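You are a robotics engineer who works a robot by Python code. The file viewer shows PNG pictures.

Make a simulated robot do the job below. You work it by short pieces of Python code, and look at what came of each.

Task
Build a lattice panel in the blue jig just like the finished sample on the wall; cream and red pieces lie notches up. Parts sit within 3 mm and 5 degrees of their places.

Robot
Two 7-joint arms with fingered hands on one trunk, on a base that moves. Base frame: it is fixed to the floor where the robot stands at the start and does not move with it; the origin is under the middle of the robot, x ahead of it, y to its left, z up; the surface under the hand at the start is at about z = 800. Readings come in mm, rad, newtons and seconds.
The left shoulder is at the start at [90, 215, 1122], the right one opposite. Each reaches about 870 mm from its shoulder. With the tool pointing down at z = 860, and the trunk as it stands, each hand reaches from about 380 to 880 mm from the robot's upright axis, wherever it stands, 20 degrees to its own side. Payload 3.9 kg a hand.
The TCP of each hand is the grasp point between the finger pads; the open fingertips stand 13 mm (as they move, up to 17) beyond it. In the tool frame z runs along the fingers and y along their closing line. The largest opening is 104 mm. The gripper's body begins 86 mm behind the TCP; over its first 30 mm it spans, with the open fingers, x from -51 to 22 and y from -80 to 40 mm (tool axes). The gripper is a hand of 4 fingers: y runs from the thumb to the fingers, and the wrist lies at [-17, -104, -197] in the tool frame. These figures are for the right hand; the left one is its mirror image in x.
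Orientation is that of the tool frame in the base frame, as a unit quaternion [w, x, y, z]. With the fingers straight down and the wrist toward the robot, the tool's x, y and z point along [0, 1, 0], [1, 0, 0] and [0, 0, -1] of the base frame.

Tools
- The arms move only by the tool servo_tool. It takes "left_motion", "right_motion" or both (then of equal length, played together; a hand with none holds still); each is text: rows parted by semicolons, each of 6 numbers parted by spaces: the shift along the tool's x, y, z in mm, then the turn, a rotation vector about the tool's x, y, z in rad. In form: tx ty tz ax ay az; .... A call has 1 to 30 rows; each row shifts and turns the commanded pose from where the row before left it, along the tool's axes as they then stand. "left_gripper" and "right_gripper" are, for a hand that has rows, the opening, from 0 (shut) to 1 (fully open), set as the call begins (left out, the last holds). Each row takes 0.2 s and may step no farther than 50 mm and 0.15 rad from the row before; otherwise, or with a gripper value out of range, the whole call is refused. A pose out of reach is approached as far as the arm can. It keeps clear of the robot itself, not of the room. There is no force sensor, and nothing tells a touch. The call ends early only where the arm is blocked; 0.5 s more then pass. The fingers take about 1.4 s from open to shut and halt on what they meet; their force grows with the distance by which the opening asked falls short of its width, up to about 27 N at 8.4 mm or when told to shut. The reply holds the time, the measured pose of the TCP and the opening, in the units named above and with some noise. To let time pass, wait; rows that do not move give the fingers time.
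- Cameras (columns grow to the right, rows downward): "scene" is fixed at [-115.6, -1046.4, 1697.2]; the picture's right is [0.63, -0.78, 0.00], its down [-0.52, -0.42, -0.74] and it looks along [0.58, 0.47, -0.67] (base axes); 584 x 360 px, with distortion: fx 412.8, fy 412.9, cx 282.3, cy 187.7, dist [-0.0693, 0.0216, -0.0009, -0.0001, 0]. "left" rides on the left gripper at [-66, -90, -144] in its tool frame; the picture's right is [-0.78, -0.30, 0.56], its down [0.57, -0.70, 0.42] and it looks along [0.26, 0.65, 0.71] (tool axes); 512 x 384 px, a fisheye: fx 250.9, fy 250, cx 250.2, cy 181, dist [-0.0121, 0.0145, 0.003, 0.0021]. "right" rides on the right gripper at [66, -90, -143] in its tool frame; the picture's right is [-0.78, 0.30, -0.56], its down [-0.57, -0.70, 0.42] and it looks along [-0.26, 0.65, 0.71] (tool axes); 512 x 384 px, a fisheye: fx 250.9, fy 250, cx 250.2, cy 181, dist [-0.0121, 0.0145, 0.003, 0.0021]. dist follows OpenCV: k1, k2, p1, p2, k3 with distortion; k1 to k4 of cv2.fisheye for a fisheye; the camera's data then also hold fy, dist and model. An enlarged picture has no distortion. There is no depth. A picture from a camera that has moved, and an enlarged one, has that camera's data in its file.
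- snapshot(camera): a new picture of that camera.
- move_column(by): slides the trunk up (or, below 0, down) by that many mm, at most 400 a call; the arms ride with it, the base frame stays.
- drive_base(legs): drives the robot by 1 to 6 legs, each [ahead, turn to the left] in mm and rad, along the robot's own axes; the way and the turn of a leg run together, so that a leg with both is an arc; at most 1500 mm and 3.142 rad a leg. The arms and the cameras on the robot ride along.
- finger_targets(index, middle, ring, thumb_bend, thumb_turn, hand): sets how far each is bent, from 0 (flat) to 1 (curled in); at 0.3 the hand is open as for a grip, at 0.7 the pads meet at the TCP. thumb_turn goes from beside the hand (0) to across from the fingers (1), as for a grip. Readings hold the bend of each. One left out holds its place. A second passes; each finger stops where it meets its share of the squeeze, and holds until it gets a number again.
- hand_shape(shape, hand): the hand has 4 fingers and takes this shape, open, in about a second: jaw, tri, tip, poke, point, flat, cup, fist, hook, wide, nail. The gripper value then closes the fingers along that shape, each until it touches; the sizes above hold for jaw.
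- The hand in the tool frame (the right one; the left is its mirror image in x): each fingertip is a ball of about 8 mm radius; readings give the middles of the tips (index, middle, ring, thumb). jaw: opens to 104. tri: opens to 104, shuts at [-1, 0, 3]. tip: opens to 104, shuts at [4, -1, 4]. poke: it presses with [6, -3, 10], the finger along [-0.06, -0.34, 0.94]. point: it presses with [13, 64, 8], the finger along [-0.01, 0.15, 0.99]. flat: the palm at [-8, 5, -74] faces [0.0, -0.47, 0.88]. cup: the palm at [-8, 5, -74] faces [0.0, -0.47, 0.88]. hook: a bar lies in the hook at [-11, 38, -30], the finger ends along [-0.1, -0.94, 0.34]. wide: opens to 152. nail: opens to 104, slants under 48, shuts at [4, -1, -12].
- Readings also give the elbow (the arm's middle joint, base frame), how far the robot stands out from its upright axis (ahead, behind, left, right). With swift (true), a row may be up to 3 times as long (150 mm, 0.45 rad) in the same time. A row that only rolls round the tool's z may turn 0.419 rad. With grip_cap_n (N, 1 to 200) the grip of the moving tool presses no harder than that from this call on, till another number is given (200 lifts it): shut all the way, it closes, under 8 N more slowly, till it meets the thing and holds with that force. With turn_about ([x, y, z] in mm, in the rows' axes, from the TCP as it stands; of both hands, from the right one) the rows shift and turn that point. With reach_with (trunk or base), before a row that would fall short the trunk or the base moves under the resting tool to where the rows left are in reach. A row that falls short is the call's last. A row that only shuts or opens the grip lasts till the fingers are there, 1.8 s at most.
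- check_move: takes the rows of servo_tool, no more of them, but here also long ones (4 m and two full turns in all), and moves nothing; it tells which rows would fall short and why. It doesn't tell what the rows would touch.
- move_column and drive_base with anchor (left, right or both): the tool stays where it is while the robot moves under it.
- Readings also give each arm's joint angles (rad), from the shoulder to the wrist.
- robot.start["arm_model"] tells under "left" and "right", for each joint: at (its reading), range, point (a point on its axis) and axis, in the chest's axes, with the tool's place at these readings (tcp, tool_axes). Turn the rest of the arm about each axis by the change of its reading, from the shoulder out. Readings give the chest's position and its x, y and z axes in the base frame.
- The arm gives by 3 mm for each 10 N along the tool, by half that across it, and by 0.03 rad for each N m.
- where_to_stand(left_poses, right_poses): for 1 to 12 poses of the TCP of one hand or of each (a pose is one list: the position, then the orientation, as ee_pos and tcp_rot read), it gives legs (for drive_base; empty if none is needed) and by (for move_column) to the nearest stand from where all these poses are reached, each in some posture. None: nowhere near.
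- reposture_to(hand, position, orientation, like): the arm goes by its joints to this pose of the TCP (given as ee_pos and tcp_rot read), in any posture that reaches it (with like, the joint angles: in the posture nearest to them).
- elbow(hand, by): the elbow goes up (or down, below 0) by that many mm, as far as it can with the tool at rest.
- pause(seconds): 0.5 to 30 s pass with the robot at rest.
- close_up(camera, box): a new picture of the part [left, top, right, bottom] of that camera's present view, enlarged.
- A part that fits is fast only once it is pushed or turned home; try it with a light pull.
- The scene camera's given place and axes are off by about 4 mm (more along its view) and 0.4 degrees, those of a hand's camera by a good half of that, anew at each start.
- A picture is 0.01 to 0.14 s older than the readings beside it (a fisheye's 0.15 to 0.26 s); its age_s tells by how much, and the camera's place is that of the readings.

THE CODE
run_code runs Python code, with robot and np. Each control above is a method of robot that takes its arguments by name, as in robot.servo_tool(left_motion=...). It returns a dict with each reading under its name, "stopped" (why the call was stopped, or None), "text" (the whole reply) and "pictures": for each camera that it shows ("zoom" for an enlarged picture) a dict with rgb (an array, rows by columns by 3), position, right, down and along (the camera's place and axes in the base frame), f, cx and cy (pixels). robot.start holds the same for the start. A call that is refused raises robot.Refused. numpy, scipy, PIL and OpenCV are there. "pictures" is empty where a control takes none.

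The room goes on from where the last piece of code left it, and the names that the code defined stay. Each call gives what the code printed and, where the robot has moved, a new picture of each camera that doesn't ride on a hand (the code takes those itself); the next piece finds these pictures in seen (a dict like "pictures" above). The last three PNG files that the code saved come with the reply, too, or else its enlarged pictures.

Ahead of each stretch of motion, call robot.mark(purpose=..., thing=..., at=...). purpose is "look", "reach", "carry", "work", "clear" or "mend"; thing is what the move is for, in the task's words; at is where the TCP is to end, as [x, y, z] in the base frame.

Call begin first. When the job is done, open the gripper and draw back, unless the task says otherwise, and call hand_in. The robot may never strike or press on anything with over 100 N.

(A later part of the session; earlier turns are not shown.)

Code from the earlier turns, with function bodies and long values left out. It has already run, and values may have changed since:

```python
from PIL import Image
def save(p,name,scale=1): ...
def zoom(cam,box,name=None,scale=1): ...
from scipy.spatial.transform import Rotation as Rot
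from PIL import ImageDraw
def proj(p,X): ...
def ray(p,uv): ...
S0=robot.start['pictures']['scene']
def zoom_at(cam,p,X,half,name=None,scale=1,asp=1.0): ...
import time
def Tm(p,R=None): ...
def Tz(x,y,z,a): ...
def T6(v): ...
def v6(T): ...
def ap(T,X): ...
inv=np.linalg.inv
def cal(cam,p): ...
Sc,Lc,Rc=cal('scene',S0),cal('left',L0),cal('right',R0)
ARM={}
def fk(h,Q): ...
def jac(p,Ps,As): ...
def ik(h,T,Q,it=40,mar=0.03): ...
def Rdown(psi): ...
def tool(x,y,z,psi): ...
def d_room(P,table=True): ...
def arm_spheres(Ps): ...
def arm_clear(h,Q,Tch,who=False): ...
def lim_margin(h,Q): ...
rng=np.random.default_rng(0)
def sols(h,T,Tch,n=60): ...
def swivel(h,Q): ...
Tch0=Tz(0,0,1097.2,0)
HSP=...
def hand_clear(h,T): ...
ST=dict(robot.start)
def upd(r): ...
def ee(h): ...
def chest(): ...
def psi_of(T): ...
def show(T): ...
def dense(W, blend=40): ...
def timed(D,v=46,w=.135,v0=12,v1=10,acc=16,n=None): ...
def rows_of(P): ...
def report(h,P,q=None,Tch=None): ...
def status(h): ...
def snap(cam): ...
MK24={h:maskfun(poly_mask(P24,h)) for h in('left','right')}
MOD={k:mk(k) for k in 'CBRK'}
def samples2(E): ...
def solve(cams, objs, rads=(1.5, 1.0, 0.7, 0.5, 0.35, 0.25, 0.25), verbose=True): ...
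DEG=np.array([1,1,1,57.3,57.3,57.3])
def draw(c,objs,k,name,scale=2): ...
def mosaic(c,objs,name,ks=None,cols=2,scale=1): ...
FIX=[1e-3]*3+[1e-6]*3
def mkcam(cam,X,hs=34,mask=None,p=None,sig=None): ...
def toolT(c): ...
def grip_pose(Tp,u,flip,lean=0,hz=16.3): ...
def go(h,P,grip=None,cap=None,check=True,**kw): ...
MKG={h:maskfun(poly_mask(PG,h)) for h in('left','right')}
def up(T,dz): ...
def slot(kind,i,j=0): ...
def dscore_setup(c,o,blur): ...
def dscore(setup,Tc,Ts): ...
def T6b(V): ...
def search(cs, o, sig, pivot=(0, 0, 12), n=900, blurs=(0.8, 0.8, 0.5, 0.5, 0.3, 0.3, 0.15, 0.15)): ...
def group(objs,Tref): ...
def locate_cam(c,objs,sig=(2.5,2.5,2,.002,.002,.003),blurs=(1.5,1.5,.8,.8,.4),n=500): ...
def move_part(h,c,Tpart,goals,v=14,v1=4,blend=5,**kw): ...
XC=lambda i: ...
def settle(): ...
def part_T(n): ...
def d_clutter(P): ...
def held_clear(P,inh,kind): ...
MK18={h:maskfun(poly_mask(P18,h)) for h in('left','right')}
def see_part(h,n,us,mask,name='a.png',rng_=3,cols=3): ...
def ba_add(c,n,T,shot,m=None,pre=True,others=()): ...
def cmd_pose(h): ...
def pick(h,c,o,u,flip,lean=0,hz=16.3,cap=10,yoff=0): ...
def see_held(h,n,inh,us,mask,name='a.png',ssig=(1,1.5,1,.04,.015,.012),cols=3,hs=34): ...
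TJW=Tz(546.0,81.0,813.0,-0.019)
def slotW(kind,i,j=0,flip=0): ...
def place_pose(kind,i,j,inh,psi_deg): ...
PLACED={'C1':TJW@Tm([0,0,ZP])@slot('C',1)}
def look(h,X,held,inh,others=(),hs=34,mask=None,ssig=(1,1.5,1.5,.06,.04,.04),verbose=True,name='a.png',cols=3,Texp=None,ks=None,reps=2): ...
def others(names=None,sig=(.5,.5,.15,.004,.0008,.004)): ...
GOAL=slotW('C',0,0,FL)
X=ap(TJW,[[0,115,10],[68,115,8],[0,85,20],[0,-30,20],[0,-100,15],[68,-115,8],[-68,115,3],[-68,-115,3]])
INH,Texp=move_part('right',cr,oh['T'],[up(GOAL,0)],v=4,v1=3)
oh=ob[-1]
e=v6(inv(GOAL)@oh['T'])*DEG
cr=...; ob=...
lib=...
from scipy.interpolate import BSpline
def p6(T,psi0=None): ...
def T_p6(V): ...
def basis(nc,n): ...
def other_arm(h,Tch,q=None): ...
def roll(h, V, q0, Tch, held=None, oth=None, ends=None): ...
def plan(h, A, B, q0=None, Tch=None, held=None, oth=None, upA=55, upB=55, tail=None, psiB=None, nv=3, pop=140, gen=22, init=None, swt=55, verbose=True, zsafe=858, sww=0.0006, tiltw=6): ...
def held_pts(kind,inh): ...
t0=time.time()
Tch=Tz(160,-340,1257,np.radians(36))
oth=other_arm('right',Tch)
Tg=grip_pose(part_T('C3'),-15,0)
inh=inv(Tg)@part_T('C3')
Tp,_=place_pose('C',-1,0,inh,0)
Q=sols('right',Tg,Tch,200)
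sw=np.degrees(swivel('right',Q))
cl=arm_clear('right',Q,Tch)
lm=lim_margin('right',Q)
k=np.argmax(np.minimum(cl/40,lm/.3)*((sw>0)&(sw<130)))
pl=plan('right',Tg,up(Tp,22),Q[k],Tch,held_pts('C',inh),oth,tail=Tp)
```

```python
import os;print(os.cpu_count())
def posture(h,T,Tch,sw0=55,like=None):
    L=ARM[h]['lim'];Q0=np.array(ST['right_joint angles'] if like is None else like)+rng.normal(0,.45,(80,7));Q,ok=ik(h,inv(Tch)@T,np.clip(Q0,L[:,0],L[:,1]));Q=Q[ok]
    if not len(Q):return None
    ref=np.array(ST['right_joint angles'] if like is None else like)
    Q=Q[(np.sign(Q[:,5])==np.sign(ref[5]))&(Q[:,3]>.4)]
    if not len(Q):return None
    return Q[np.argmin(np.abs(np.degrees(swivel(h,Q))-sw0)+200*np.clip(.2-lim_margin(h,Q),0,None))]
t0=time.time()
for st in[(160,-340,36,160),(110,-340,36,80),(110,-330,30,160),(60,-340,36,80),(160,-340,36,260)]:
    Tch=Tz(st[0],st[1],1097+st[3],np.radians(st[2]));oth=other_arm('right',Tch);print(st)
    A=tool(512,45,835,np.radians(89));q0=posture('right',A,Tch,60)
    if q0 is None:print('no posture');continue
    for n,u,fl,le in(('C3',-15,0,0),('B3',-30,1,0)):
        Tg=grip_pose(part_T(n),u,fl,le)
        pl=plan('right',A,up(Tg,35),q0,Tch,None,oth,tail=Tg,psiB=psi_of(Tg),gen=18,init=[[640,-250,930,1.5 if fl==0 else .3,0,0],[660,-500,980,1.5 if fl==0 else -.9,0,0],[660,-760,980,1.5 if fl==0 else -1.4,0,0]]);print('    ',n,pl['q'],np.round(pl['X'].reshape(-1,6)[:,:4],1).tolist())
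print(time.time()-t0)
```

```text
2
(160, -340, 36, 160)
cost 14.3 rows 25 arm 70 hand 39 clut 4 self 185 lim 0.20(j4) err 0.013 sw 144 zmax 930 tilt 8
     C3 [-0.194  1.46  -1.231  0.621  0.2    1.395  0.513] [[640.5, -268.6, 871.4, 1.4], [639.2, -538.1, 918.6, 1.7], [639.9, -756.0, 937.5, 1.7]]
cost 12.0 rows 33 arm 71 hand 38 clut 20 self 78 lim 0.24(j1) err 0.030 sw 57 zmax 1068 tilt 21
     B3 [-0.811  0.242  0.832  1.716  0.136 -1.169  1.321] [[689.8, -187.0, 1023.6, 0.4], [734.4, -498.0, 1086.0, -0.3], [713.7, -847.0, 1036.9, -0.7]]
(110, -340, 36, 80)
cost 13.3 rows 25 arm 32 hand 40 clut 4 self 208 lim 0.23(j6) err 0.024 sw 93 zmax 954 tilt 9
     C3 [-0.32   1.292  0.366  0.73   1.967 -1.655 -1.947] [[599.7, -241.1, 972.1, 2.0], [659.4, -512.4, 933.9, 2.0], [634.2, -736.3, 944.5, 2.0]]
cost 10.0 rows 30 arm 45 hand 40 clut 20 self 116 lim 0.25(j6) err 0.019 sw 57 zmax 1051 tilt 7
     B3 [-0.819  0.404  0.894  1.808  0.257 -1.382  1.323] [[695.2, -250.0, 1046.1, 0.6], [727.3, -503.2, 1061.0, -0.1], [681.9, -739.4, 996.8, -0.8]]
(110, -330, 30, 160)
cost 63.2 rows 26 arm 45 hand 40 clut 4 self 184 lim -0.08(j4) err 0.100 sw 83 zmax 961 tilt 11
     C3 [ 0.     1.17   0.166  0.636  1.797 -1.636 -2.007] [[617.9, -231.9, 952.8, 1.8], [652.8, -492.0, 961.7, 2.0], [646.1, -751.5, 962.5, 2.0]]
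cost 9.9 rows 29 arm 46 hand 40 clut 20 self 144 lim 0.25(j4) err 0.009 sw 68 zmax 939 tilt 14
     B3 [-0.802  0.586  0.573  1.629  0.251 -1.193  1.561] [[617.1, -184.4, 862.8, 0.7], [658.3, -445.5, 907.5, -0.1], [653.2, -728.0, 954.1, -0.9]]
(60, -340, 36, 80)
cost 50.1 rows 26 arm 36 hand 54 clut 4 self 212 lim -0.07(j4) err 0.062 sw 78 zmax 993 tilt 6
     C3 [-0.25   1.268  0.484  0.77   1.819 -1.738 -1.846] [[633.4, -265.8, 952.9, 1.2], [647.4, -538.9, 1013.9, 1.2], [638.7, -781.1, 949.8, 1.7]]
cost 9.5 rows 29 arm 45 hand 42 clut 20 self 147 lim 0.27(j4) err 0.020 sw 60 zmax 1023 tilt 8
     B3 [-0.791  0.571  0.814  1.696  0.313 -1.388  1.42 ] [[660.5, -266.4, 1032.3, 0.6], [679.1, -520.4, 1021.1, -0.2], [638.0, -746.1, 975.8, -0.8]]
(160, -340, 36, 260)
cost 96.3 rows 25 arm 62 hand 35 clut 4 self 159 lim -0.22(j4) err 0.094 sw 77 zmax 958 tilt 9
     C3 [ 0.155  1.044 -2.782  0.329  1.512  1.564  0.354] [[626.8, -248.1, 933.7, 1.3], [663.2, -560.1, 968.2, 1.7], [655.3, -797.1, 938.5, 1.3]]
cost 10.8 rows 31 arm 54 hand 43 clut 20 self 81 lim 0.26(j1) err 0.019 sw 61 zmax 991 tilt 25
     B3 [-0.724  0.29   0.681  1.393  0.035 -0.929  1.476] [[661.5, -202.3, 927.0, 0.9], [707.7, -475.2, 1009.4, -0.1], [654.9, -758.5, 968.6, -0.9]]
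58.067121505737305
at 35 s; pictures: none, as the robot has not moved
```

```python
OPT={'C3':[(-15,0,0),(-15,0,10)],'B2':[(-44,0,0),(-44,1,8)],'B3':[(-30,1,0)],'R4':[(12,0,0),(12,0,20)],'R5':[(-12,1,10)],'R6':[(12,0,0),(-12,1,0)],'K1':[(-15,1,0)],'K2':[(15,0,0)],'K3':[(-15,1,0)],'K4':[(-15,1,0)]}
def initv(ps,high):
    if ps>1:return [[640,-250,930,1.5,0,0],[655,-500,930,1.7,0,0],[640,-750,945,1.7,0,0]]
    return [[660,-250,980,.6,0,0],[690,-500,1000,-.1,0,0],[660,-750,980,min(0,ps*.6),0,0]]
t0=time.time();SR={}
for st in[(160,-365,38,160),(130,-355,36,80)]:
    Tch=Tz(st[0],st[1],1097+st[3],np.radians(st[2]));oth=other_arm('right',Tch);print(st)
    A=tool(545,45,835,np.radians(60));q0=posture('right',A,Tch,55)
    for nm,T in(('pC',tool(478,70,829,0)),('pB',tool(515,115,830,np.radians(89))),('pD45',tool(590,70,832,np.radians(45))),('pD135',tool(590,92,832,np.radians(135))),('pD-45',tool(570,70,832,np.radians(-45)))):
        q=posture('right',T,Tch,55);print('  ',nm,q)
    for n in OPT:
        for op in OPT[n]:
            Tg=grip_pose(part_T(n),*op)
            if n=='K4':Tg=Tg@T6([0,0,0,-.25,0,0])
            pl=plan('right',A,up(Tg,35),q0,Tch,None,oth,tail=Tg,psiB=psi_of(Tg),gen=14,pop=120,init=initv(psi_of(Tg),0),verbose=False);SR[st,n,op]=pl;print('  ',n,op,pl['s'],np.round(pl['q'],1))
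print(time.time()-t0)
```

```text
(160, -365, 38, 160)
   pC [ 0.992 -0.123 -1.434  1.056  0.417 -1.66   2.131]
   pB [ 0.893  0.167 -1.199  1.216  0.666 -0.802  0.381]
   pD45 [ 0.845  0.251 -1.235  1.296  0.265 -1.111  1.258]
   pD135 None
   pD-45 None
   C3 (-15, 0, 0) cost 15.0 rows 25 arm 71 hand 40 clut 4 self 171 lim 0.25(j2) err 0.021 sw 155 zmax 926 tilt 7 [-0.3  1.6 -1.2  0.8  0.3  1.3  0.5]
   C3 (-15, 0, 10) cost 16.8 rows 25 arm 55 hand 43 clut 4 self 171 lim 0.26(j2) err 0.026 sw 168 zmax 964 tilt 10 [-0.4  1.7 -1.2  1.1  0.5  1.1  0.2]
   B2 (-44, 0, 0) cost 15.5 rows 23 arm 60 hand 6 clut 40 self 171 lim 0.29(j4) err 0.019 sw 168 zmax 908 tilt 11 [-0.5  1.8 -1.1  1.4  0.4  1.   0.3]
   B2 (-44, 1, 8) cost 71.7 rows 33 arm 0 hand 24 clut 50 self 20 lim 0.19(j4) err 0.029 sw 30 zmax 1127 tilt 12 [-0.5  0.1  0.5  2.  -0.3 -1.5  1.7]
   B3 (-30, 1, 0) cost 11.0 rows 32 arm 71 hand 41 clut 20 self 61 lim 0.24(j4) err 0.021 sw 55 zmax 1115 tilt 12 [-0.8  0.2  0.8  1.8  0.1 -1.2  1.3]
   R4 (12, 0, 0) cost 28.6 rows 26 arm 22 hand 29 clut 45 self 171 lim 0.19(j4) err 0.023 sw 153 zmax 937 tilt 8 [ 0.2  1.5 -1.7  0.6  0.5  1.4  0.6]
   R4 (12, 0, 20) cost 16.3 rows 26 arm 67 hand 38 clut 33 self 171 lim 0.24(j2) err 0.029 sw 159 zmax 949 tilt 20 [-0.4  1.7 -1.1  1.1  0.6  1.   0.1]
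   R5 (-12, 1, 10) cost 13.8 rows 31 arm 44 hand 35 clut 5 self 171 lim 0.19(j4) err 0.027 sw 71 zmax 1039 tilt 24 [-0.7  0.8  0.5  1.3  0.3 -1.2  1.9]
   R6 (12, 0, 0) cost 37.3 rows 25 arm 57 hand 46 clut 19 self 171 lim 0.26(j3) err 0.022 sw -161 zmax 930 tilt 13 [ 0.3  1.8 -2.3  1.5  0.7  1.2 -0.2]
   R6 (-12, 1, 0) cost 65.7 rows 32 arm -1 hand 21 clut 33 self 29 lim 0.12(j1) err 0.023 sw 58 zmax 1095 tilt 18 [-1.  -0.   0.6  2.1 -0.1 -1.3  1.5]
   K1 (-15, 1, 0) cost 54.9 rows 34 arm 55 hand 30 clut 3 self 35 lim -0.06(j4) err 0.032 sw 37 zmax 1088 tilt 18 [-1.   0.3 -0.1  2.4 -0.3 -1.9  2.4]
   K2 (15, 0, 0) cost 36.8 rows 25 arm 70 hand 41 clut 20 self 171 lim 0.33(j4) err 0.014 sw -162 zmax 936 tilt 9 [ 0.1  1.9 -2.1  1.7  0.8  1.1 -0.2]
   K3 (-15, 1, 0) cost 28.7 rows 32 arm 62 hand 44 clut 44 self 20 lim 0.07(j1) err 0.019 sw 62 zmax 1088 tilt 21 [-1.  -0.1  0.8  2.   0.1 -0.9  1. ]
   K4 (-15, 1, 0) cost 15.6 rows 29 arm 37 hand -10 clut 49 self 166 lim 0.17(j4) err 0.017 sw 61 zmax 1031 tilt 26 [-0.3  1.   0.9  0.6  1.7 -0.9 -1.3]
(130, -355, 36, 80)
   pC [ 1.047 -0.025 -1.3    1.271  0.414 -1.813  2.031]
   pB [ 0.966  0.239 -1.093  1.367  0.77  -0.963  0.316]
   pD45 [ 0.91   0.308 -1.116  1.439  0.368 -1.241  1.13 ]
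   pD135 [ 1.212  0.089 -0.826  0.667  1.522 -1.24  -1.157]
   pD-45 None
   C3 (-15, 0, 0) cost 10.0 rows 25 arm 44 hand 40 clut 4 self 181 lim 0.25(j6) err 0.023 sw 75 zmax 991 tilt 8 [-0.5  1.1  0.7  1.   1.8 -1.7 -1.8]
   C3 (-15, 0, 10) cost 9.8 rows 26 arm 45 hand 40 clut 4 self 181 lim 0.23(j6) err 0.029 sw 67 zmax 1000 tilt 10 [-0.6  1.   0.8  1.2  1.7 -1.6 -1.9]
   B2 (-44, 0, 0) cost 8.6 rows 24 arm 45 hand 6 clut 65 self 181 lim 0.25(j6) err 0.018 sw 71 zmax 997 tilt 8 [-0.7  0.9  0.8  1.6  1.8 -1.6 -1.6]
   B2 (-44, 1, 8) cost 56.5 rows 39 arm 16 hand 24 clut 50 self 19 lim 0.10(j4) err 0.026 sw 9 zmax 1190 tilt 23 [-0.2 -0.   0.8  2.  -0.5 -1.6  1.3]
   B3 (-30, 1, 0) cost 11.2 rows 31 arm 43 hand 39 clut 20 self 97 lim 0.24(j6) err 0.023 sw 55 zmax 1052 tilt 12 [-0.8  0.3  0.9  1.9  0.2 -1.4  1.3]
   R4 (12, 0, 0) cost 31.4 rows 26 arm 17 hand 29 clut 50 self 181 lim 0.18(j1) err 0.027 sw 95 zmax 932 tilt 11 [-0.1  1.3  0.2  0.7  2.  -1.6 -1.8]
   R4 (12, 0, 20) cost 10.4 rows 26 arm 44 hand 39 clut 43 self 181 lim 0.25(j6) err 0.026 sw 63 zmax 996 tilt 20 [-0.5  1.   0.8  1.2  1.7 -1.4 -1.9]
   R5 (-12, 1, 10) cost 12.5 rows 35 arm 42 hand 42 clut 5 self 181 lim 0.26(j4) err 0.028 sw 63 zmax 1065 tilt 10 [-0.6  0.9  0.6  1.4  0.4 -1.3  1.8]
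   R6 (12, 0, 0) cost 14.0 rows 26 arm 46 hand 43 clut 19 self 176 lim 0.15(j6) err 0.029 sw 74 zmax 985 tilt 10 [-0.9  0.7  1.   1.6  1.8 -1.8 -1.9]
   R6 (-12, 1, 0) cost 58.8 rows 32 arm -1 hand 21 clut 33 self 42 lim 0.19(j4) err 0.022 sw 50 zmax 1059 tilt 10 [-0.9  0.1  0.7  2.3 -0.  -1.5  1.4]
   K1 (-15, 1, 0) cost 142.8 rows 33 arm 37 hand 26 clut 3 self 86 lim -0.30(j6) err 0.029 sw 49 zmax 1106 tilt 12 [-0.9  0.5 -0.   2.6  0.  -2.1  2.4]
   K2 (15, 0, 0) cost 11.4 rows 26 arm 44 hand 41 clut 20 self 133 lim 0.19(j6) err 0.023 sw 65 zmax 1008 tilt 9 [-0.9  0.5  1.1  1.9  1.7 -1.7 -1.6]
   K3 (-15, 1, 0) cost 12.6 rows 31 arm 43 hand 39 clut 44 self 34 lim 0.20(j1) err 0.021 sw 53 zmax 1072 tilt 9 [-0.9  0.   1.   2.1  0.2 -1.2  0.9]
   K4 (-15, 1, 0) cost 14.1 rows 30 arm 36 hand -10 clut 49 self 179 lim 0.23(j4) err 0.026 sw 52 zmax 1047 tilt 14 [-0.3  1.   0.9  0.8  1.6 -1.  -1. ]
109.89106011390686
at 35 s; pictures: none, as the robot has not moved
```

```python
def drive_clear(legs,qr,ql,x0,z):
    x,y,th=x0;res={}
    for a,t in legs:
        for k in range(30):
            th+=t/60;x+=a/30*np.cos(th);y+=a/30*np.sin(th);th+=t/60;Tch=Tz(x,y,z,th)
            for h,q in(('right',qr),('left',ql)):
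                c,w=arm_clear(h,q[None],Tch,True);p,R,_,_=fk(h,q);hc=hand_clear(h,Tch@Tm(p[0],R[0]))
                for key,v in((h+' arm',(round(c[0]),w[0])),(h+' hand',hc)):res[key]=min(res.get(key,(1e9,'')),v)
    return (round(x),round(y),round(np.degrees(th),1)),res
A=cmd_pose('right');print(show(A),ST['robot x, y, heading'])
th1=np.arctan2(-340,130);LEGS=[[0,th1],[float(np.hypot(130,340)),0],[0,np.radians(36)-th1]]
for B in(tool(510,-230,1115,np.radians(50)),tool(520,-120,1115,np.radians(45))):
    W=[A,up(A,70),B];P=timed(dense(W,40));Q=report('right',P)
    print(drive_clear(LEGS,Q[-1],np.array(ST['left_joint angles']),(0,0,0),1257))
```

```text
[548.48,147.85,828.42] psi 6.41 tilt 1.57,-1.58 [2.9, 2.2, 0.001]
right rows 14 ik True arm clear 97 bench hand (101, 'lsign') lim 0.24 q [ 0.383  1.124 -0.057  2.197  1.467 -1.422 -0.066] swivel [61.]
((130, -340, np.float64(36.0)), {'right arm': (55, 'rod'), 'right hand': (73, 'rod'), 'left arm': (164, 'wall'), 'left hand': (104, 'rsign')})
right rows 12 ik True arm clear 97 bench hand (101, 'lsign') lim 0.27 q [ 0.616  0.882 -0.347  2.24   1.142 -1.508  0.263] swivel [53.]
((130, -340, np.float64(36.0)), {'right arm': (33, 'rod'), 'right hand': (67, 'rod'), 'left arm': (164, 'wall'), 'left hand': (104, 'rsign')})
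at 35 s; pictures: scene
```

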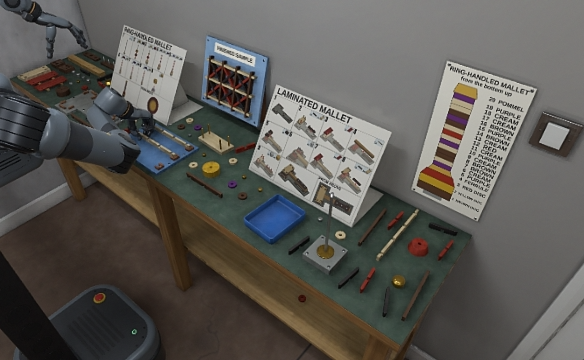

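```python
B=tool(510,-230,1115,np.radians(50));P=timed(dense([A,up(A,70),B],40),v0=8)
robot.mark(purpose='clear',thing='second cream rail',at=[510.,-230.,1115.])
go('right',P)
print(drive_clear(LEGS,np.array(ST['right_joint angles']),np.array(ST['left_joint angles']),(0,0,0),1257))
robot.mark(purpose='reach',thing='third cream rail',at=[float(v) for v in grip_pose(part_T('C3'),-15,0)[:3,3]])
r=upd(robot.drive_base(legs=[[float(a),float(t)] for a,t in LEGS]));print(ST['robot x, y, heading'],r['stopped']);status('right');status('left')
```

```text
right [510.60,-231.50,1116.00] psi 50.01 tilt -0.04,-0.11 gap 20.2 q [ 0.379  1.124 -0.052  2.199  1.466 -1.421 -0.066] sw [61.] chest [-0.2, -0.7, 1257.7] t 38.2
((130, -340, np.float64(36.0)), {'right arm': (55, 'rod'), 'right hand': (73, 'rod'), 'left arm': (164, 'wall'), 'left hand': (104, 'rsign')})
[123.6, -337.5, 0.647] None
right [670.60,-212.10,1115.40] psi 87.14 tilt 0.00,0.11 gap 20.2 q [ 0.384  1.126 -0.056  2.196  1.466 -1.422 -0.065] sw [61.] chest [123.3, -336.7, 1257.3] t 47.8
left [284.40,211.30,1140.90] psi 32.20 tilt 0.09,-0.31 gap 103.8 q [ 1.265  2.175 -1.285  2.14  -1.339  0.803 -2.918] sw [109.] chest [123.3, -336.7, 1257.3] t 47.8
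at 48 s; pictures: scene
```

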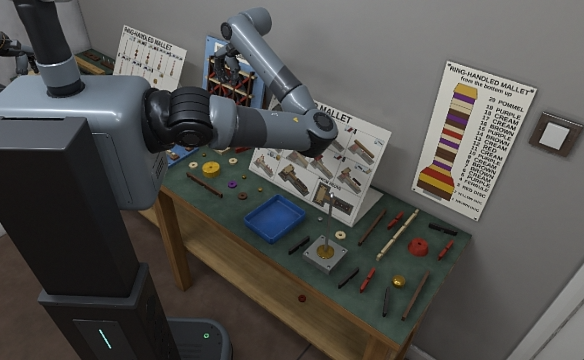

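```python
Tch=up(chest(),-80);q=np.array(ST['right_joint angles']);print(arm_clear('right',q[None],Tch,True),hand_clear('right',up(ee('right'),-80)))
upd(robot.move_column(by=-80));settle();status('right');status('left')
pr=snap('right');pl=snap('left');save(pr,'a.png',2);save(pl,'b.png',2)
def ref_objs(names): return [dict(name='J',m=MOD['J'],T=TJW.copy(),sig=FIX)]+others()+[dict(name=n,m=MOD[n[0]],T=part_T(n),sig=[.7,.7,.5,.001,.001,.003]) for n in names]
for h,p in(('right',pr),('left',pl)):
    objs=ref_objs(['B1'] if h=='right' else[]);c=mkcam(h,list(ap(TJW,[[x,y,5] for x in(-45,45) for y in(-110,110)]))+([[514,-218,810]] if h=='right' else[]),hs=34,mask=MK24[h],p=p,sig=[5,5,2,.002,.002,.01])
    rep=c['T'].copy();locate_cam(c,objs,sig=(6,6,2,.002,.002,.012),blurs=(3,3,1.5,1.5,.8,.8,.4),n=900);solve([c],objs)
    print(h,'world correction',v6(c['T']@inv(rep))*DEG,c['T'][:3,3]-rep[:3,3])
mosaic(c,objs,'c.png')
```

```text
(array([30.495]), ['rod']) (101, 'sample')
right [672.40,-212.60,1037.60] psi 87.14 tilt 0.00,0.11 gap 20.2 q [ 0.386  1.126 -0.059  2.197  1.464 -1.419 -0.063] sw [61.] chest [124.6, -337.4, 1177.4] t 49.9
left [282.80,210.80,1060.00] psi 32.10 tilt 0.15,-0.21 gap 103.8 q [ 1.267  2.176 -1.288  2.142 -1.337  0.803 -2.92 ] sw [109.] chest [124.6, -337.4, 1177.4] t 49.9
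J d [-0.  0.  0.  0. -0. -0.] sd [0. 0. 0. 0. 0. 0.]  | n2983 med 0.087
C1 d [-0.09 -0.2  -0.01  0.02  0.01  0.21] sd [0.13 0.03 0.12 0.11 0.02 0.01]  | n714 med 0.113
C2 d [-0.17  0.1  -0.18  0.08 -0.06 -0.06] sd [0.13 0.03 0.12 0.08 0.02 0.01]  | n1019 med 0.071
B1 d [-0.73  0.02 -0.32  0.03 -0.01  0.14] sd [0.05 0.04 0.17 0.05 0.05 0.02]  | n327 med 0.093
cam right [ 1.11 -0.26 -0.29 -0.05 -0.11 -0.01]
right world correction [ 0.688 -2.174  0.745 -0.092  0.048  0.036] [1.861 0.103 0.721]
J d [-0.  0.  0.  0.  0.  0.] sd [0. 0. 0. 0. 0. 0.]  | n2862 med 0.126
C1 d [-0.21 -0.64 -0.13 -0.67 -0.02  0.23] sd [0.01 0.05 0.04 0.12 0.03 0.03]  | n728 med 0.073
C2 d [ 0.05  0.46 -0.38  0.32 -0.01  0.02] sd [0.01 0.04 0.04 0.11 0.03 0.03]  | n989 med 0.061
cam left [-0.57  0.19  0.93  0.03  0.12 -0.03]
left world correction [-0.642 -1.703  0.559 -0.157  0.04   0.032] [0.128 1.728 0.095]
at 50 s; pictures: scene, a.png, b.png, c.png
```

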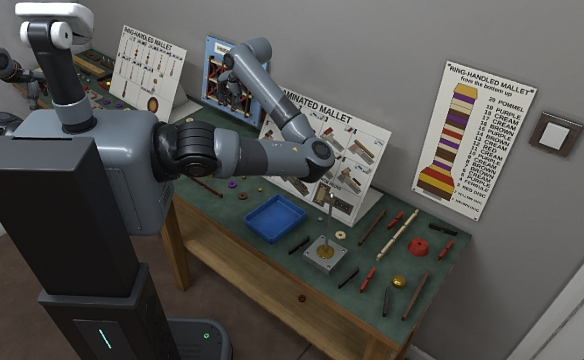

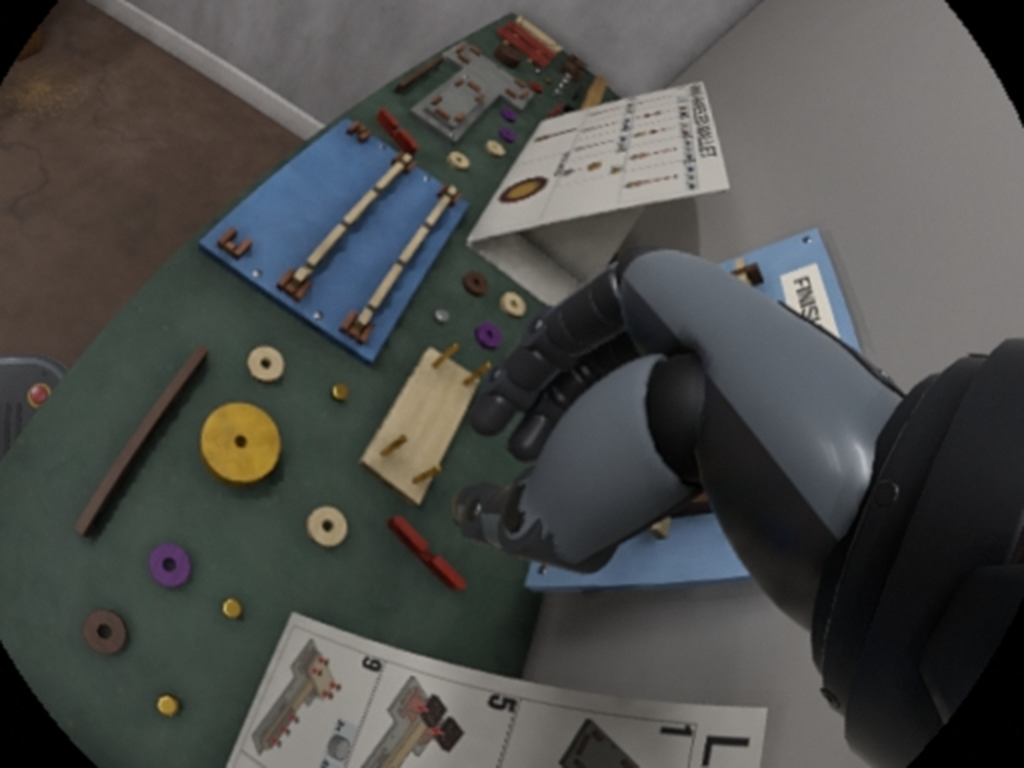

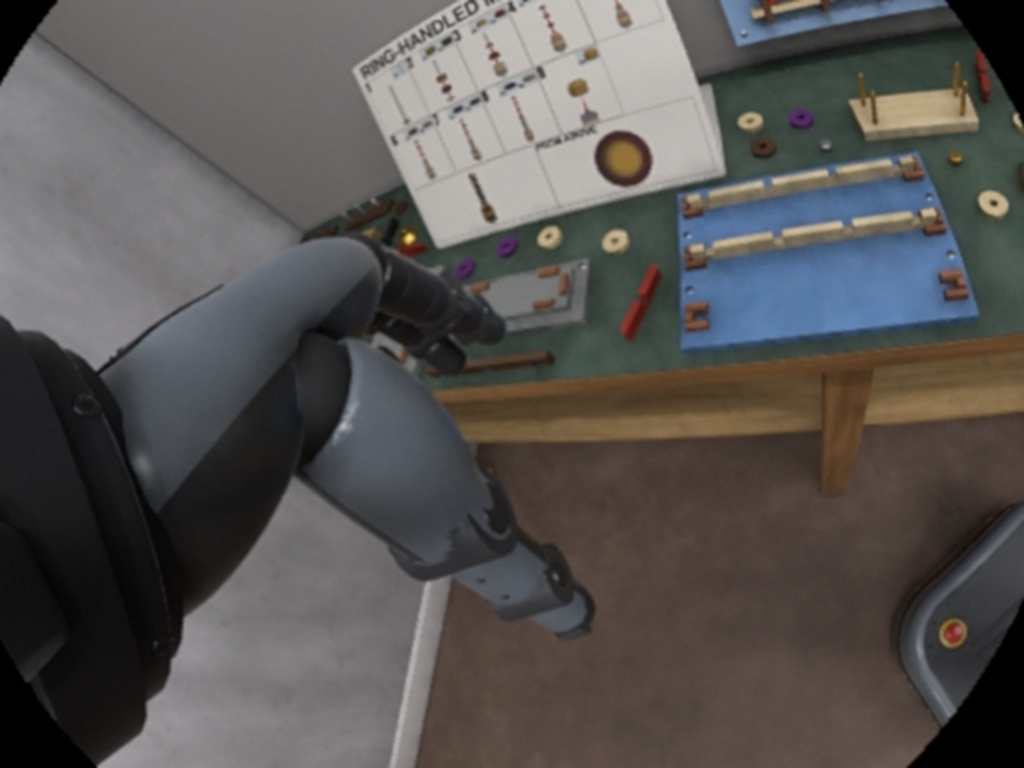

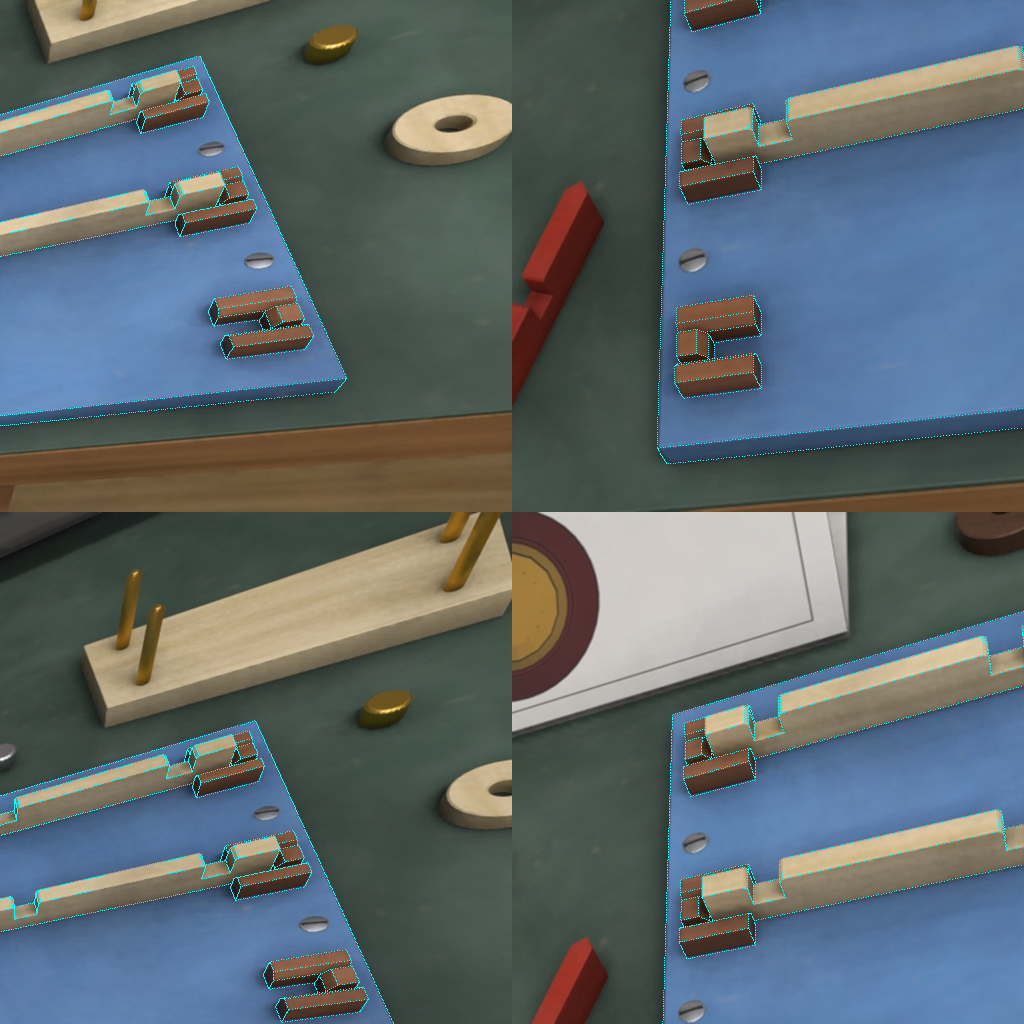

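```python
z=zoom_at('scene',S0,[546,147,850],22,None,2,1.62);zc=cal('scene',z)
Th=Tm([547.3,148.7,840.5],Rdown(np.radians(4.65))@Rot.from_rotvec(np.radians([-1.17,-3.13,0])).as_matrix())
def on_toolx(zc,uv,Th,x):
    d=ray(zc,(np.array(uv)+.5)/2-.5)@Th[:3,:3];o=ap(inv(Th),zc['position']);return o+d*(x-o[0])/d[0]
for nm,uv,x in(('mid DIP cap',(721,390),-20.5),('thumb IP cap',(543,408),-10),('thumb MCP cap',(460,314),-12),('ring PIP',(727,315),-42),('thumb nail',(560,498),-4),('mid ball',(657,445),-11.5),('thumb ball',(577,472),0)):print(nm,on_toolx(zc,uv,Th,x))
print(proj(zc,ap(Th,[[-11.5,7.2,3.4],[-.2,-10.5,3.7]]))*2+.5)
Tg=grip_pose(part_T('C3'),-18,0,10);A=cmd_pose('right');print(show(A))
pl=plan('right',A,up(Tg,38),oth=other_arm('right',chest()),tail=Tg,upA=0,psiB=psi_of(Tg),nv=2,init=[[680,-450,1000,1.6,0,0],[650,-740,980,1.7,0,0]]);print(pl['q'],pl['X'].reshape(-1,6))
print(pl['o']['arm'].round())
```

```text
mid DIP cap [-20.5    22.341  -7.064]
thumb IP cap [-10.    -16.488 -20.976]
thumb MCP cap [-12.    -29.897 -53.929]
ring PIP [-42.     15.559 -37.77 ]
thumb nail [ -4.    -16.023   5.642]
mid ball [-11.5     7.617   2.423]
thumb ball [ 0.    -7.235  4.986]
[[656.776 449.444]
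 [565.073 474.5  ]]
[671.39,-212.79,1036.20] psi 87.11 tilt 0.00,0.00
cost 13.7 rows 20 arm 30 hand 40 clut 4 self 183 lim 0.22(j6) err 0.028 sw 56 zmax 1036 tilt 35
[-0.474  0.946  0.926  1.106  1.594 -1.711 -1.913] [[ 675.561 -324.986  974.94     1.538    0.785    0.158]
 [ 601.594 -687.384  959.809    1.215    0.412   -0.129]]
[30. 30. 30. 31. 32. 33. 35. 37. 41. 45. 49. 52. 52. 49. 44. 38. 39. 49. 53. 44. 39. 39. 41. 37. 39. 43. 49. 55. 62. 67. 68. 69. 69. 66. 62. 60. 58. 56. 54. 52. 49. 47.
 44.]
at 50 s; pictures: scene, 389_zoom.png
```

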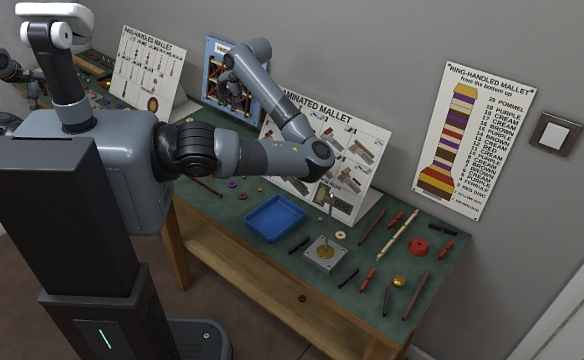

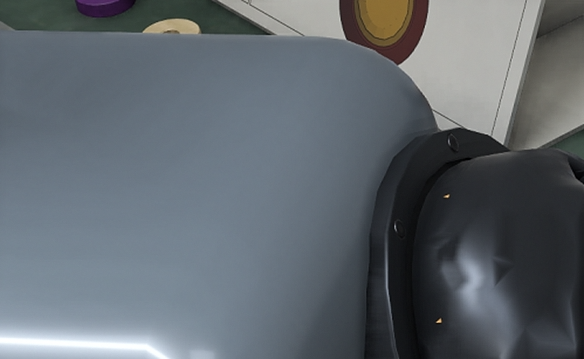

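```python
def draw_arm(h,z,name,scale=2):
    zc=cal('scene',z);im=Image.fromarray(z['rgb']).resize((z['rgb'].shape[1]*scale,z['rgb'].shape[0]*scale),Image.LANCZOS);d=ImageDraw.Draw(im)
    p,R,Ps,As=fk(h,np.array(ST[h+'_joint angles']));C,rs=arm_spheres(Ps);C=ap(chest(),C[0]);H=ap(ee(h),HSP[:,:3]*([1,1,1] if h=='right' else[-1,1,1]))
    for c,r in list(zip(C,rs))+list(zip(H,HSP[:,3]))+[(np.array([524,-687.5,1040]),5),(np.array([524,-687.5,826]),5)]:
        a=c-zc['position'];a/=np.linalg.norm(a);e1=np.cross(a,[0,0,1.]);e1/=np.linalg.norm(e1);e2=np.cross(a,e1);th=np.linspace(0,2*np.pi,70)[:,None]
        for u,v in(proj(zc,c+r*(np.cos(th)*e1+np.sin(th)*e2))+.5)*scale-.5:d.point((round(u),round(v)),fill=(255,255,0))
    im.save(name)
z=zoom('scene',[130,0,470,260]);draw_arm('right',z,'a.png',3)
print(ST['right_elbow'])
```

```text
[555.9, -610.3, 1077.8]
at 50 s; pictures: a.png
```

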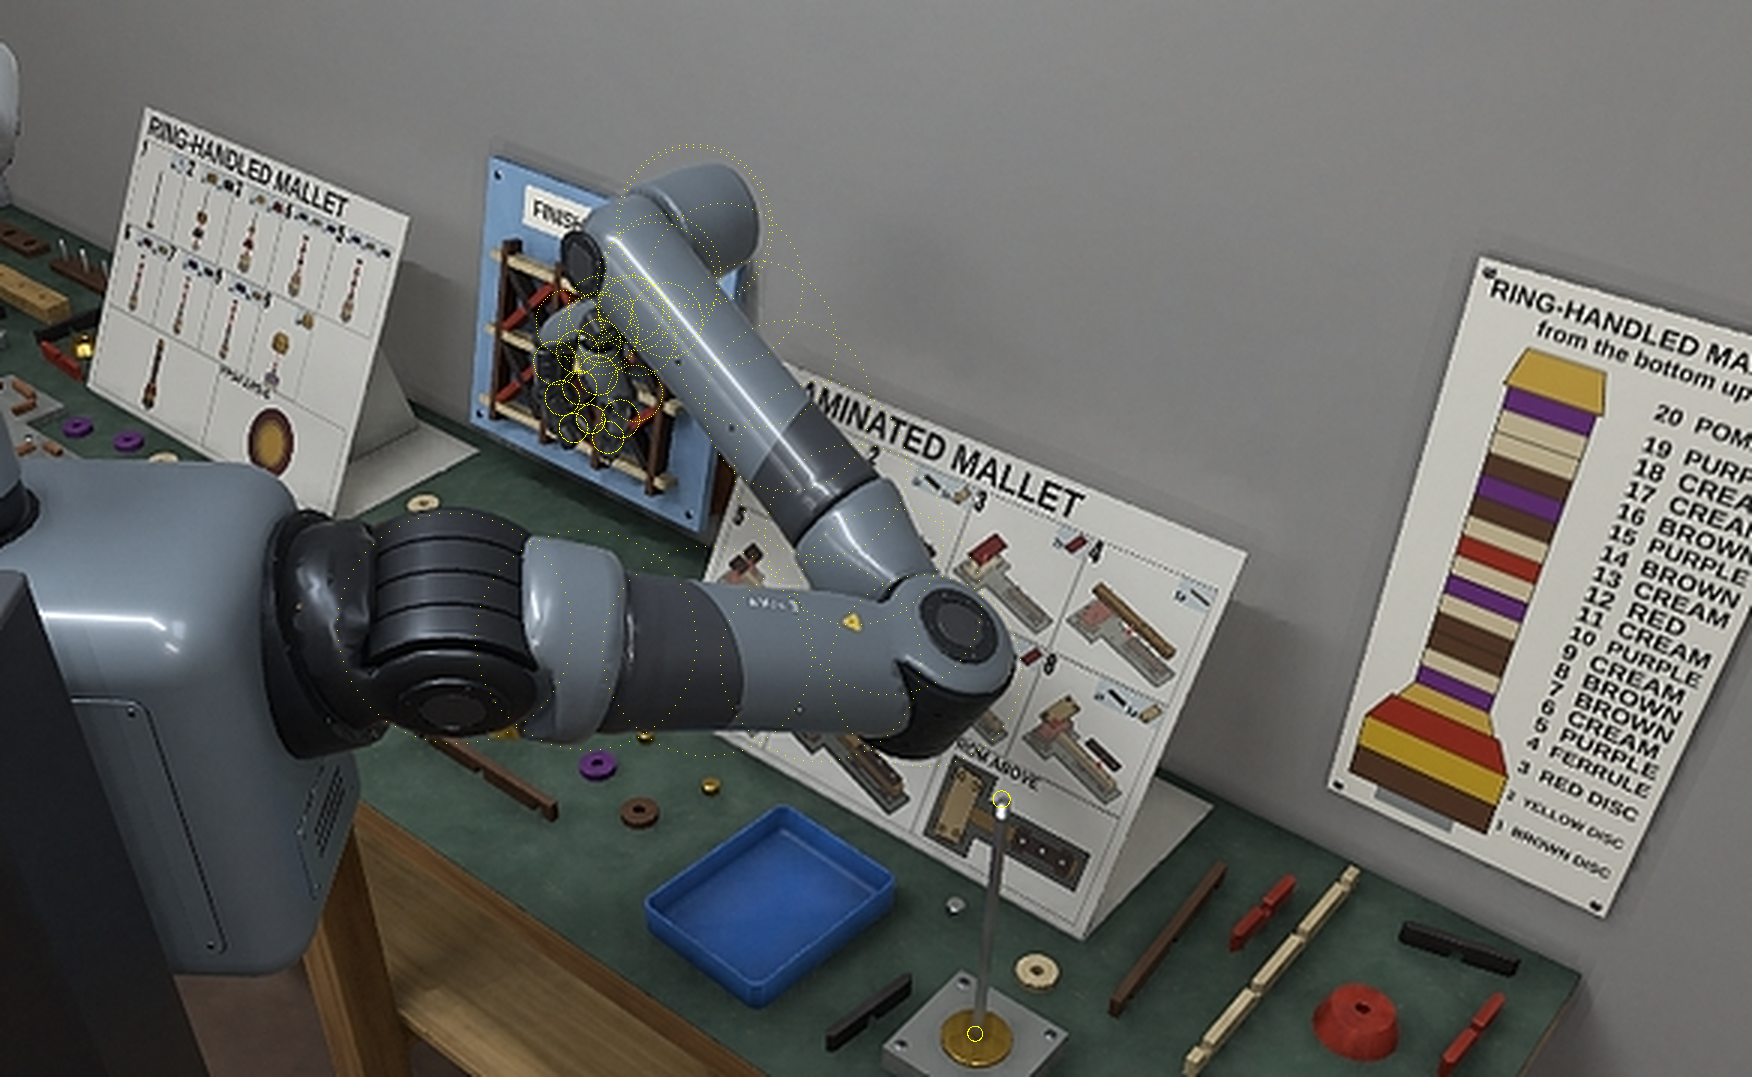

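```python
p,R,Ps,As=fk('right',np.array(ST['right_joint angles']));zc=cal('scene',z)
for s_ in(-85,-50,50,85):print(s_,proj(zc,ap(chest(),Ps[0,5]+s_*As[0,5]))*3)
pL,RL,PsL,AsL=fk('left',np.array(robot.start['left_joint angles']))
for s_ in(-85,0,85):print('left at start',s_,proj(Sc,ap(Tch0,PsL[0,5]+s_*AsL[0,5]))*2.5)
```

```text
-85 [595.486 260.689]
-50 [636.832 245.948]
50 [747.247 206.581]
85 [783.409 193.688]
left at start -85 [294.412  80.746]
left at start 0 [298.819  19.22 ]
left at start 85 [303.096 -38.741]
at 50 s; pictures: none, as the robot has not moved
```

```python
def arm_spheres(Ps,As,h):
    out=[];rs=[];w=Ps[:,5]+(-1 if h=='right' else 1)*54*As[:,5]
    for a,b,r0,r1,ts in((Ps[:,1],Ps[:,3],60,50,(0,.2,.4,.6,.8)),(Ps[:,3],Ps[:,4],63,48,(0,.5)),(Ps[:,4],w,46,40,np.linspace(0,1,7)),(Ps[:,5],Ps[:,6],48,42,(0,1))):
        for t in ts:out.append(a*(1-t)+b*t);rs.append(r0+(r1-r0)*t)
    return np.stack(out,1),np.array(rs)
s3=open('lib3.py').read();i=s3.index('def arm_clear');j=s3.index('def lim_margin');exec(s3[i:j].replace('arm_spheres(Ps)','arm_spheres(Ps,As,h)'))
s8=open('lib8.py').read().replace("fk(o,q);C,rs=arm_spheres(Ps)","fk(o,q);C,rs=arm_spheres(Ps,As,o)").replace('arm_spheres(Ps)','arm_spheres(Ps,As,h)');open('lib8.py','w').write(s8);exec(s8)
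HSP=np.array([[8,12,2,9],[-10,12,2,9],[8,26,-12,12],[-12,26,-12,12],[-33,20,-38,14],[8,30,-48,15],[-15,30,-48,15],[-36,26,-62,16],[0,-15,2,10],[0,-25,-22,13],[0,-42,-56,19],
 [2,15,-88,24],[-30,15,-88,24],[2,-22,-100,26],[-30,-22,-100,26],[0,-58,-105,26],[-28,-58,-108,26],[-17,-62,-140,42],[66,-90,-143,22],[35,-90,-155,20]],float)
def draw_arm(h,z,name,scale=2):
    zc=cal('scene',z);im=Image.fromarray(z['rgb']).resize((z['rgb'].shape[1]*scale,z['rgb'].shape[0]*scale),Image.LANCZOS);d=ImageDraw.Draw(im)
    p,R,Ps,As=fk(h,np.array(ST[h+'_joint angles']));C,rs=arm_spheres(Ps,As,h);C=ap(chest(),C[0]);H=ap(ee(h),HSP[:,:3]*([1,1,1] if h=='right' else[-1,1,1]))
    for c,r in list(zip(C,rs))+list(zip(H,HSP[:,3])):
        a=c-zc['position'];a/=np.linalg.norm(a);e1=np.cross(a,[0,0,1.]);e1/=np.linalg.norm(e1);e2=np.cross(a,e1);th=np.linspace(0,2*np.pi,70)[:,None]
        for u,v in(proj(zc,c+r*(np.cos(th)*e1+np.sin(th)*e2))+.5)*scale-.5:d.point((round(u),round(v)),fill=(255,255,0))
    im.save(name)
def d_clutter(P):
    def cyl(x,y,r,z):return np.hypot(np.clip(np.hypot(P[...,0]-x,P[...,1]-y)-r,0,None),np.clip(P[...,2]-z,0,None))
    def box(x0,x1,y0,y1,z):return np.sqrt(np.clip(np.maximum(x0-P[...,0],P[...,0]-x1),0,None)**2+np.clip(np.maximum(y0-P[...,1],P[...,1]-y1),0,None)**2+np.clip(P[...,2]-z,0,None)**2)
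    return {'pins':np.minimum(box(675,720,-140,-122,868),box(682,728,-32,-18,868)),'block':box(668,735,-152,-8,822),'disc':cyl(582,-183,31,828),'tray':box(458,622,-558,-422,834),'cone':np.minimum(cyl(708,-882,22,832),cyl(708,-882,29,812)),'rodbase':box(476,568,-734,-642,826),'knob':cyl(562,-890,18,826)}
draw_arm('right',z,'a.png',2)
Tg=grip_pose(part_T('C3'),-18,0,10);R_=[]
for k in range(2):
    R_.append(plan('right',A,up(Tg,38),oth=other_arm('right',chest()),tail=Tg,upA=0,psiB=psi_of(Tg),nv=3,init=[[675,-300,1020,1.5,0.2,0],[670,-520,1000,1.6,0.2,0],[640,-740,970,1.5,0,0]],gen=26,swt=62));print(R_[-1]['q'],R_[-1]['X'].reshape(-1,6),R_[-1]['o']['arm'].round())
pl=min(R_,key=lambda r:r['cost'])
```

```text
cost 15.9 rows 21 arm 25 hand 39 clut 11 self 185 lim 0.24(j6) err 0.029 sw 60 zmax 1036 tilt 31
[-0.502  0.965  0.899  1.104  1.639 -1.686 -1.914] [[ 704.357 -246.627 1001.904    1.677    0.662   -0.006]
 [ 666.927 -478.03   955.405    1.619    0.424   -0.088]
 [ 640.403 -691.729  938.963    1.573    0.206   -0.174]] [25. 25. 26. 27. 30. 34. 40. 49. 59. 70. 77. 81. 80. 71. 58. 44. 41. 51. 54. 42. 43. 43. 44. 44. 42. 44. 47. 52. 58. 65. 72. 76. 79. 80. 79. 76. 73. 70. 67. 64. 61. 58.
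 55.]
cost 15.9 rows 21 arm 25 hand 39 clut 11 self 189 lim 0.24(j6) err 0.029 sw 60 zmax 1036 tilt 30
[-0.501  0.965  0.9    1.104  1.638 -1.686 -1.914] [[ 711.497 -237.23  1005.031    1.67     0.611   -0.037]
 [ 657.27  -475.597  950.364    1.655    0.453   -0.038]
 [ 630.788 -689.262  932.383    1.619    0.261   -0.103]] [25. 25. 26. 27. 30. 34. 40. 49. 59. 69. 77. 81. 80. 72. 58. 44. 38. 47. 52. 43. 44. 42. 43. 44. 41. 42. 44. 49. 55. 62. 70. 75. 78. 80. 79. 76. 72. 70. 67. 64. 61. 58.
 55.]
at 50 s; pictures: a.png
```

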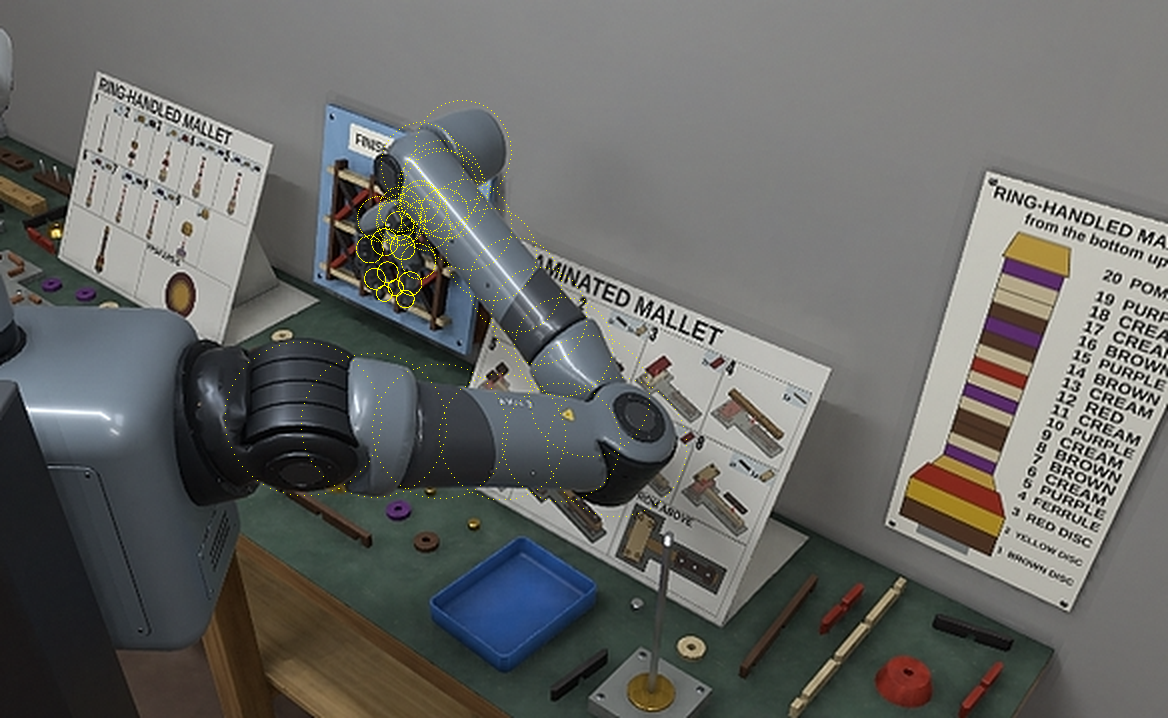

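```python
def run(h,pl,grip=None,cap=None):
    P=pl['P']
    if len(P)-1>30:
        P=timed(pl['D'],v=49.5,w=.148,v0=10,v1=10,acc=22)
    if len(P)-1>30:
        P=timed(pl['D'],v=49.5,w=.148,v0=10,v1=10,acc=22,n=30);go(h,P,grip,cap,swift=True,check=False) if robot.check_move(**{h+'_motion':rows_of(P)})['text'].startswith('every row') else print('NOT RUN')
    else:go(h,P,grip,cap)
    settle();print('predicted q',pl['qB'],'sw',np.degrees(swivel(h,pl['qB'][None])).round())
robot.mark(purpose='reach',thing='third cream rail',at=[float(v) for v in Tg[:3,3]])
run('right',pl)
c,o=see_part('right','C3',(-105,-70,-35,60,100),MK18['right'],rng_=4);save(c['p'],'b.png',2)
print(v6(inv(grip_pose(o['T'],-18,0,10))@toolT(c))*DEG, toolT(c)[:3,3]-ee('right')[:3,3])
```

```text
right [699.00,-814.10,856.10] psi 88.62 tilt -0.00,-9.87 gap 20.2 q [-0.574  0.988  0.956  1.187  1.695 -1.716 -1.843] sw [62.] chest [124.7, -337.5, 1177.4] t 54.4
predicted q [-0.551  0.983  0.967  1.178  1.672 -1.731 -1.844] sw [60.]
C3 d [-0.03  0.02 -0.12  0.01 -0.01 -0.01] sd [0.98 0.99 0.9  0.05 0.04 0.07]  | n858 med 0.031
cam right [ 0.02 -0.01 -0.02 -0.   -0.02  0.01]
C3 [ 720.659 -815.947  801.097    0.      -0.001   -0.025]
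[ -4.853   1.617 -38.58    0.04    0.048  -0.096] [ 1.075  0.279 -0.243]
at 55 s; pictures: scene, a.png, b.png
```

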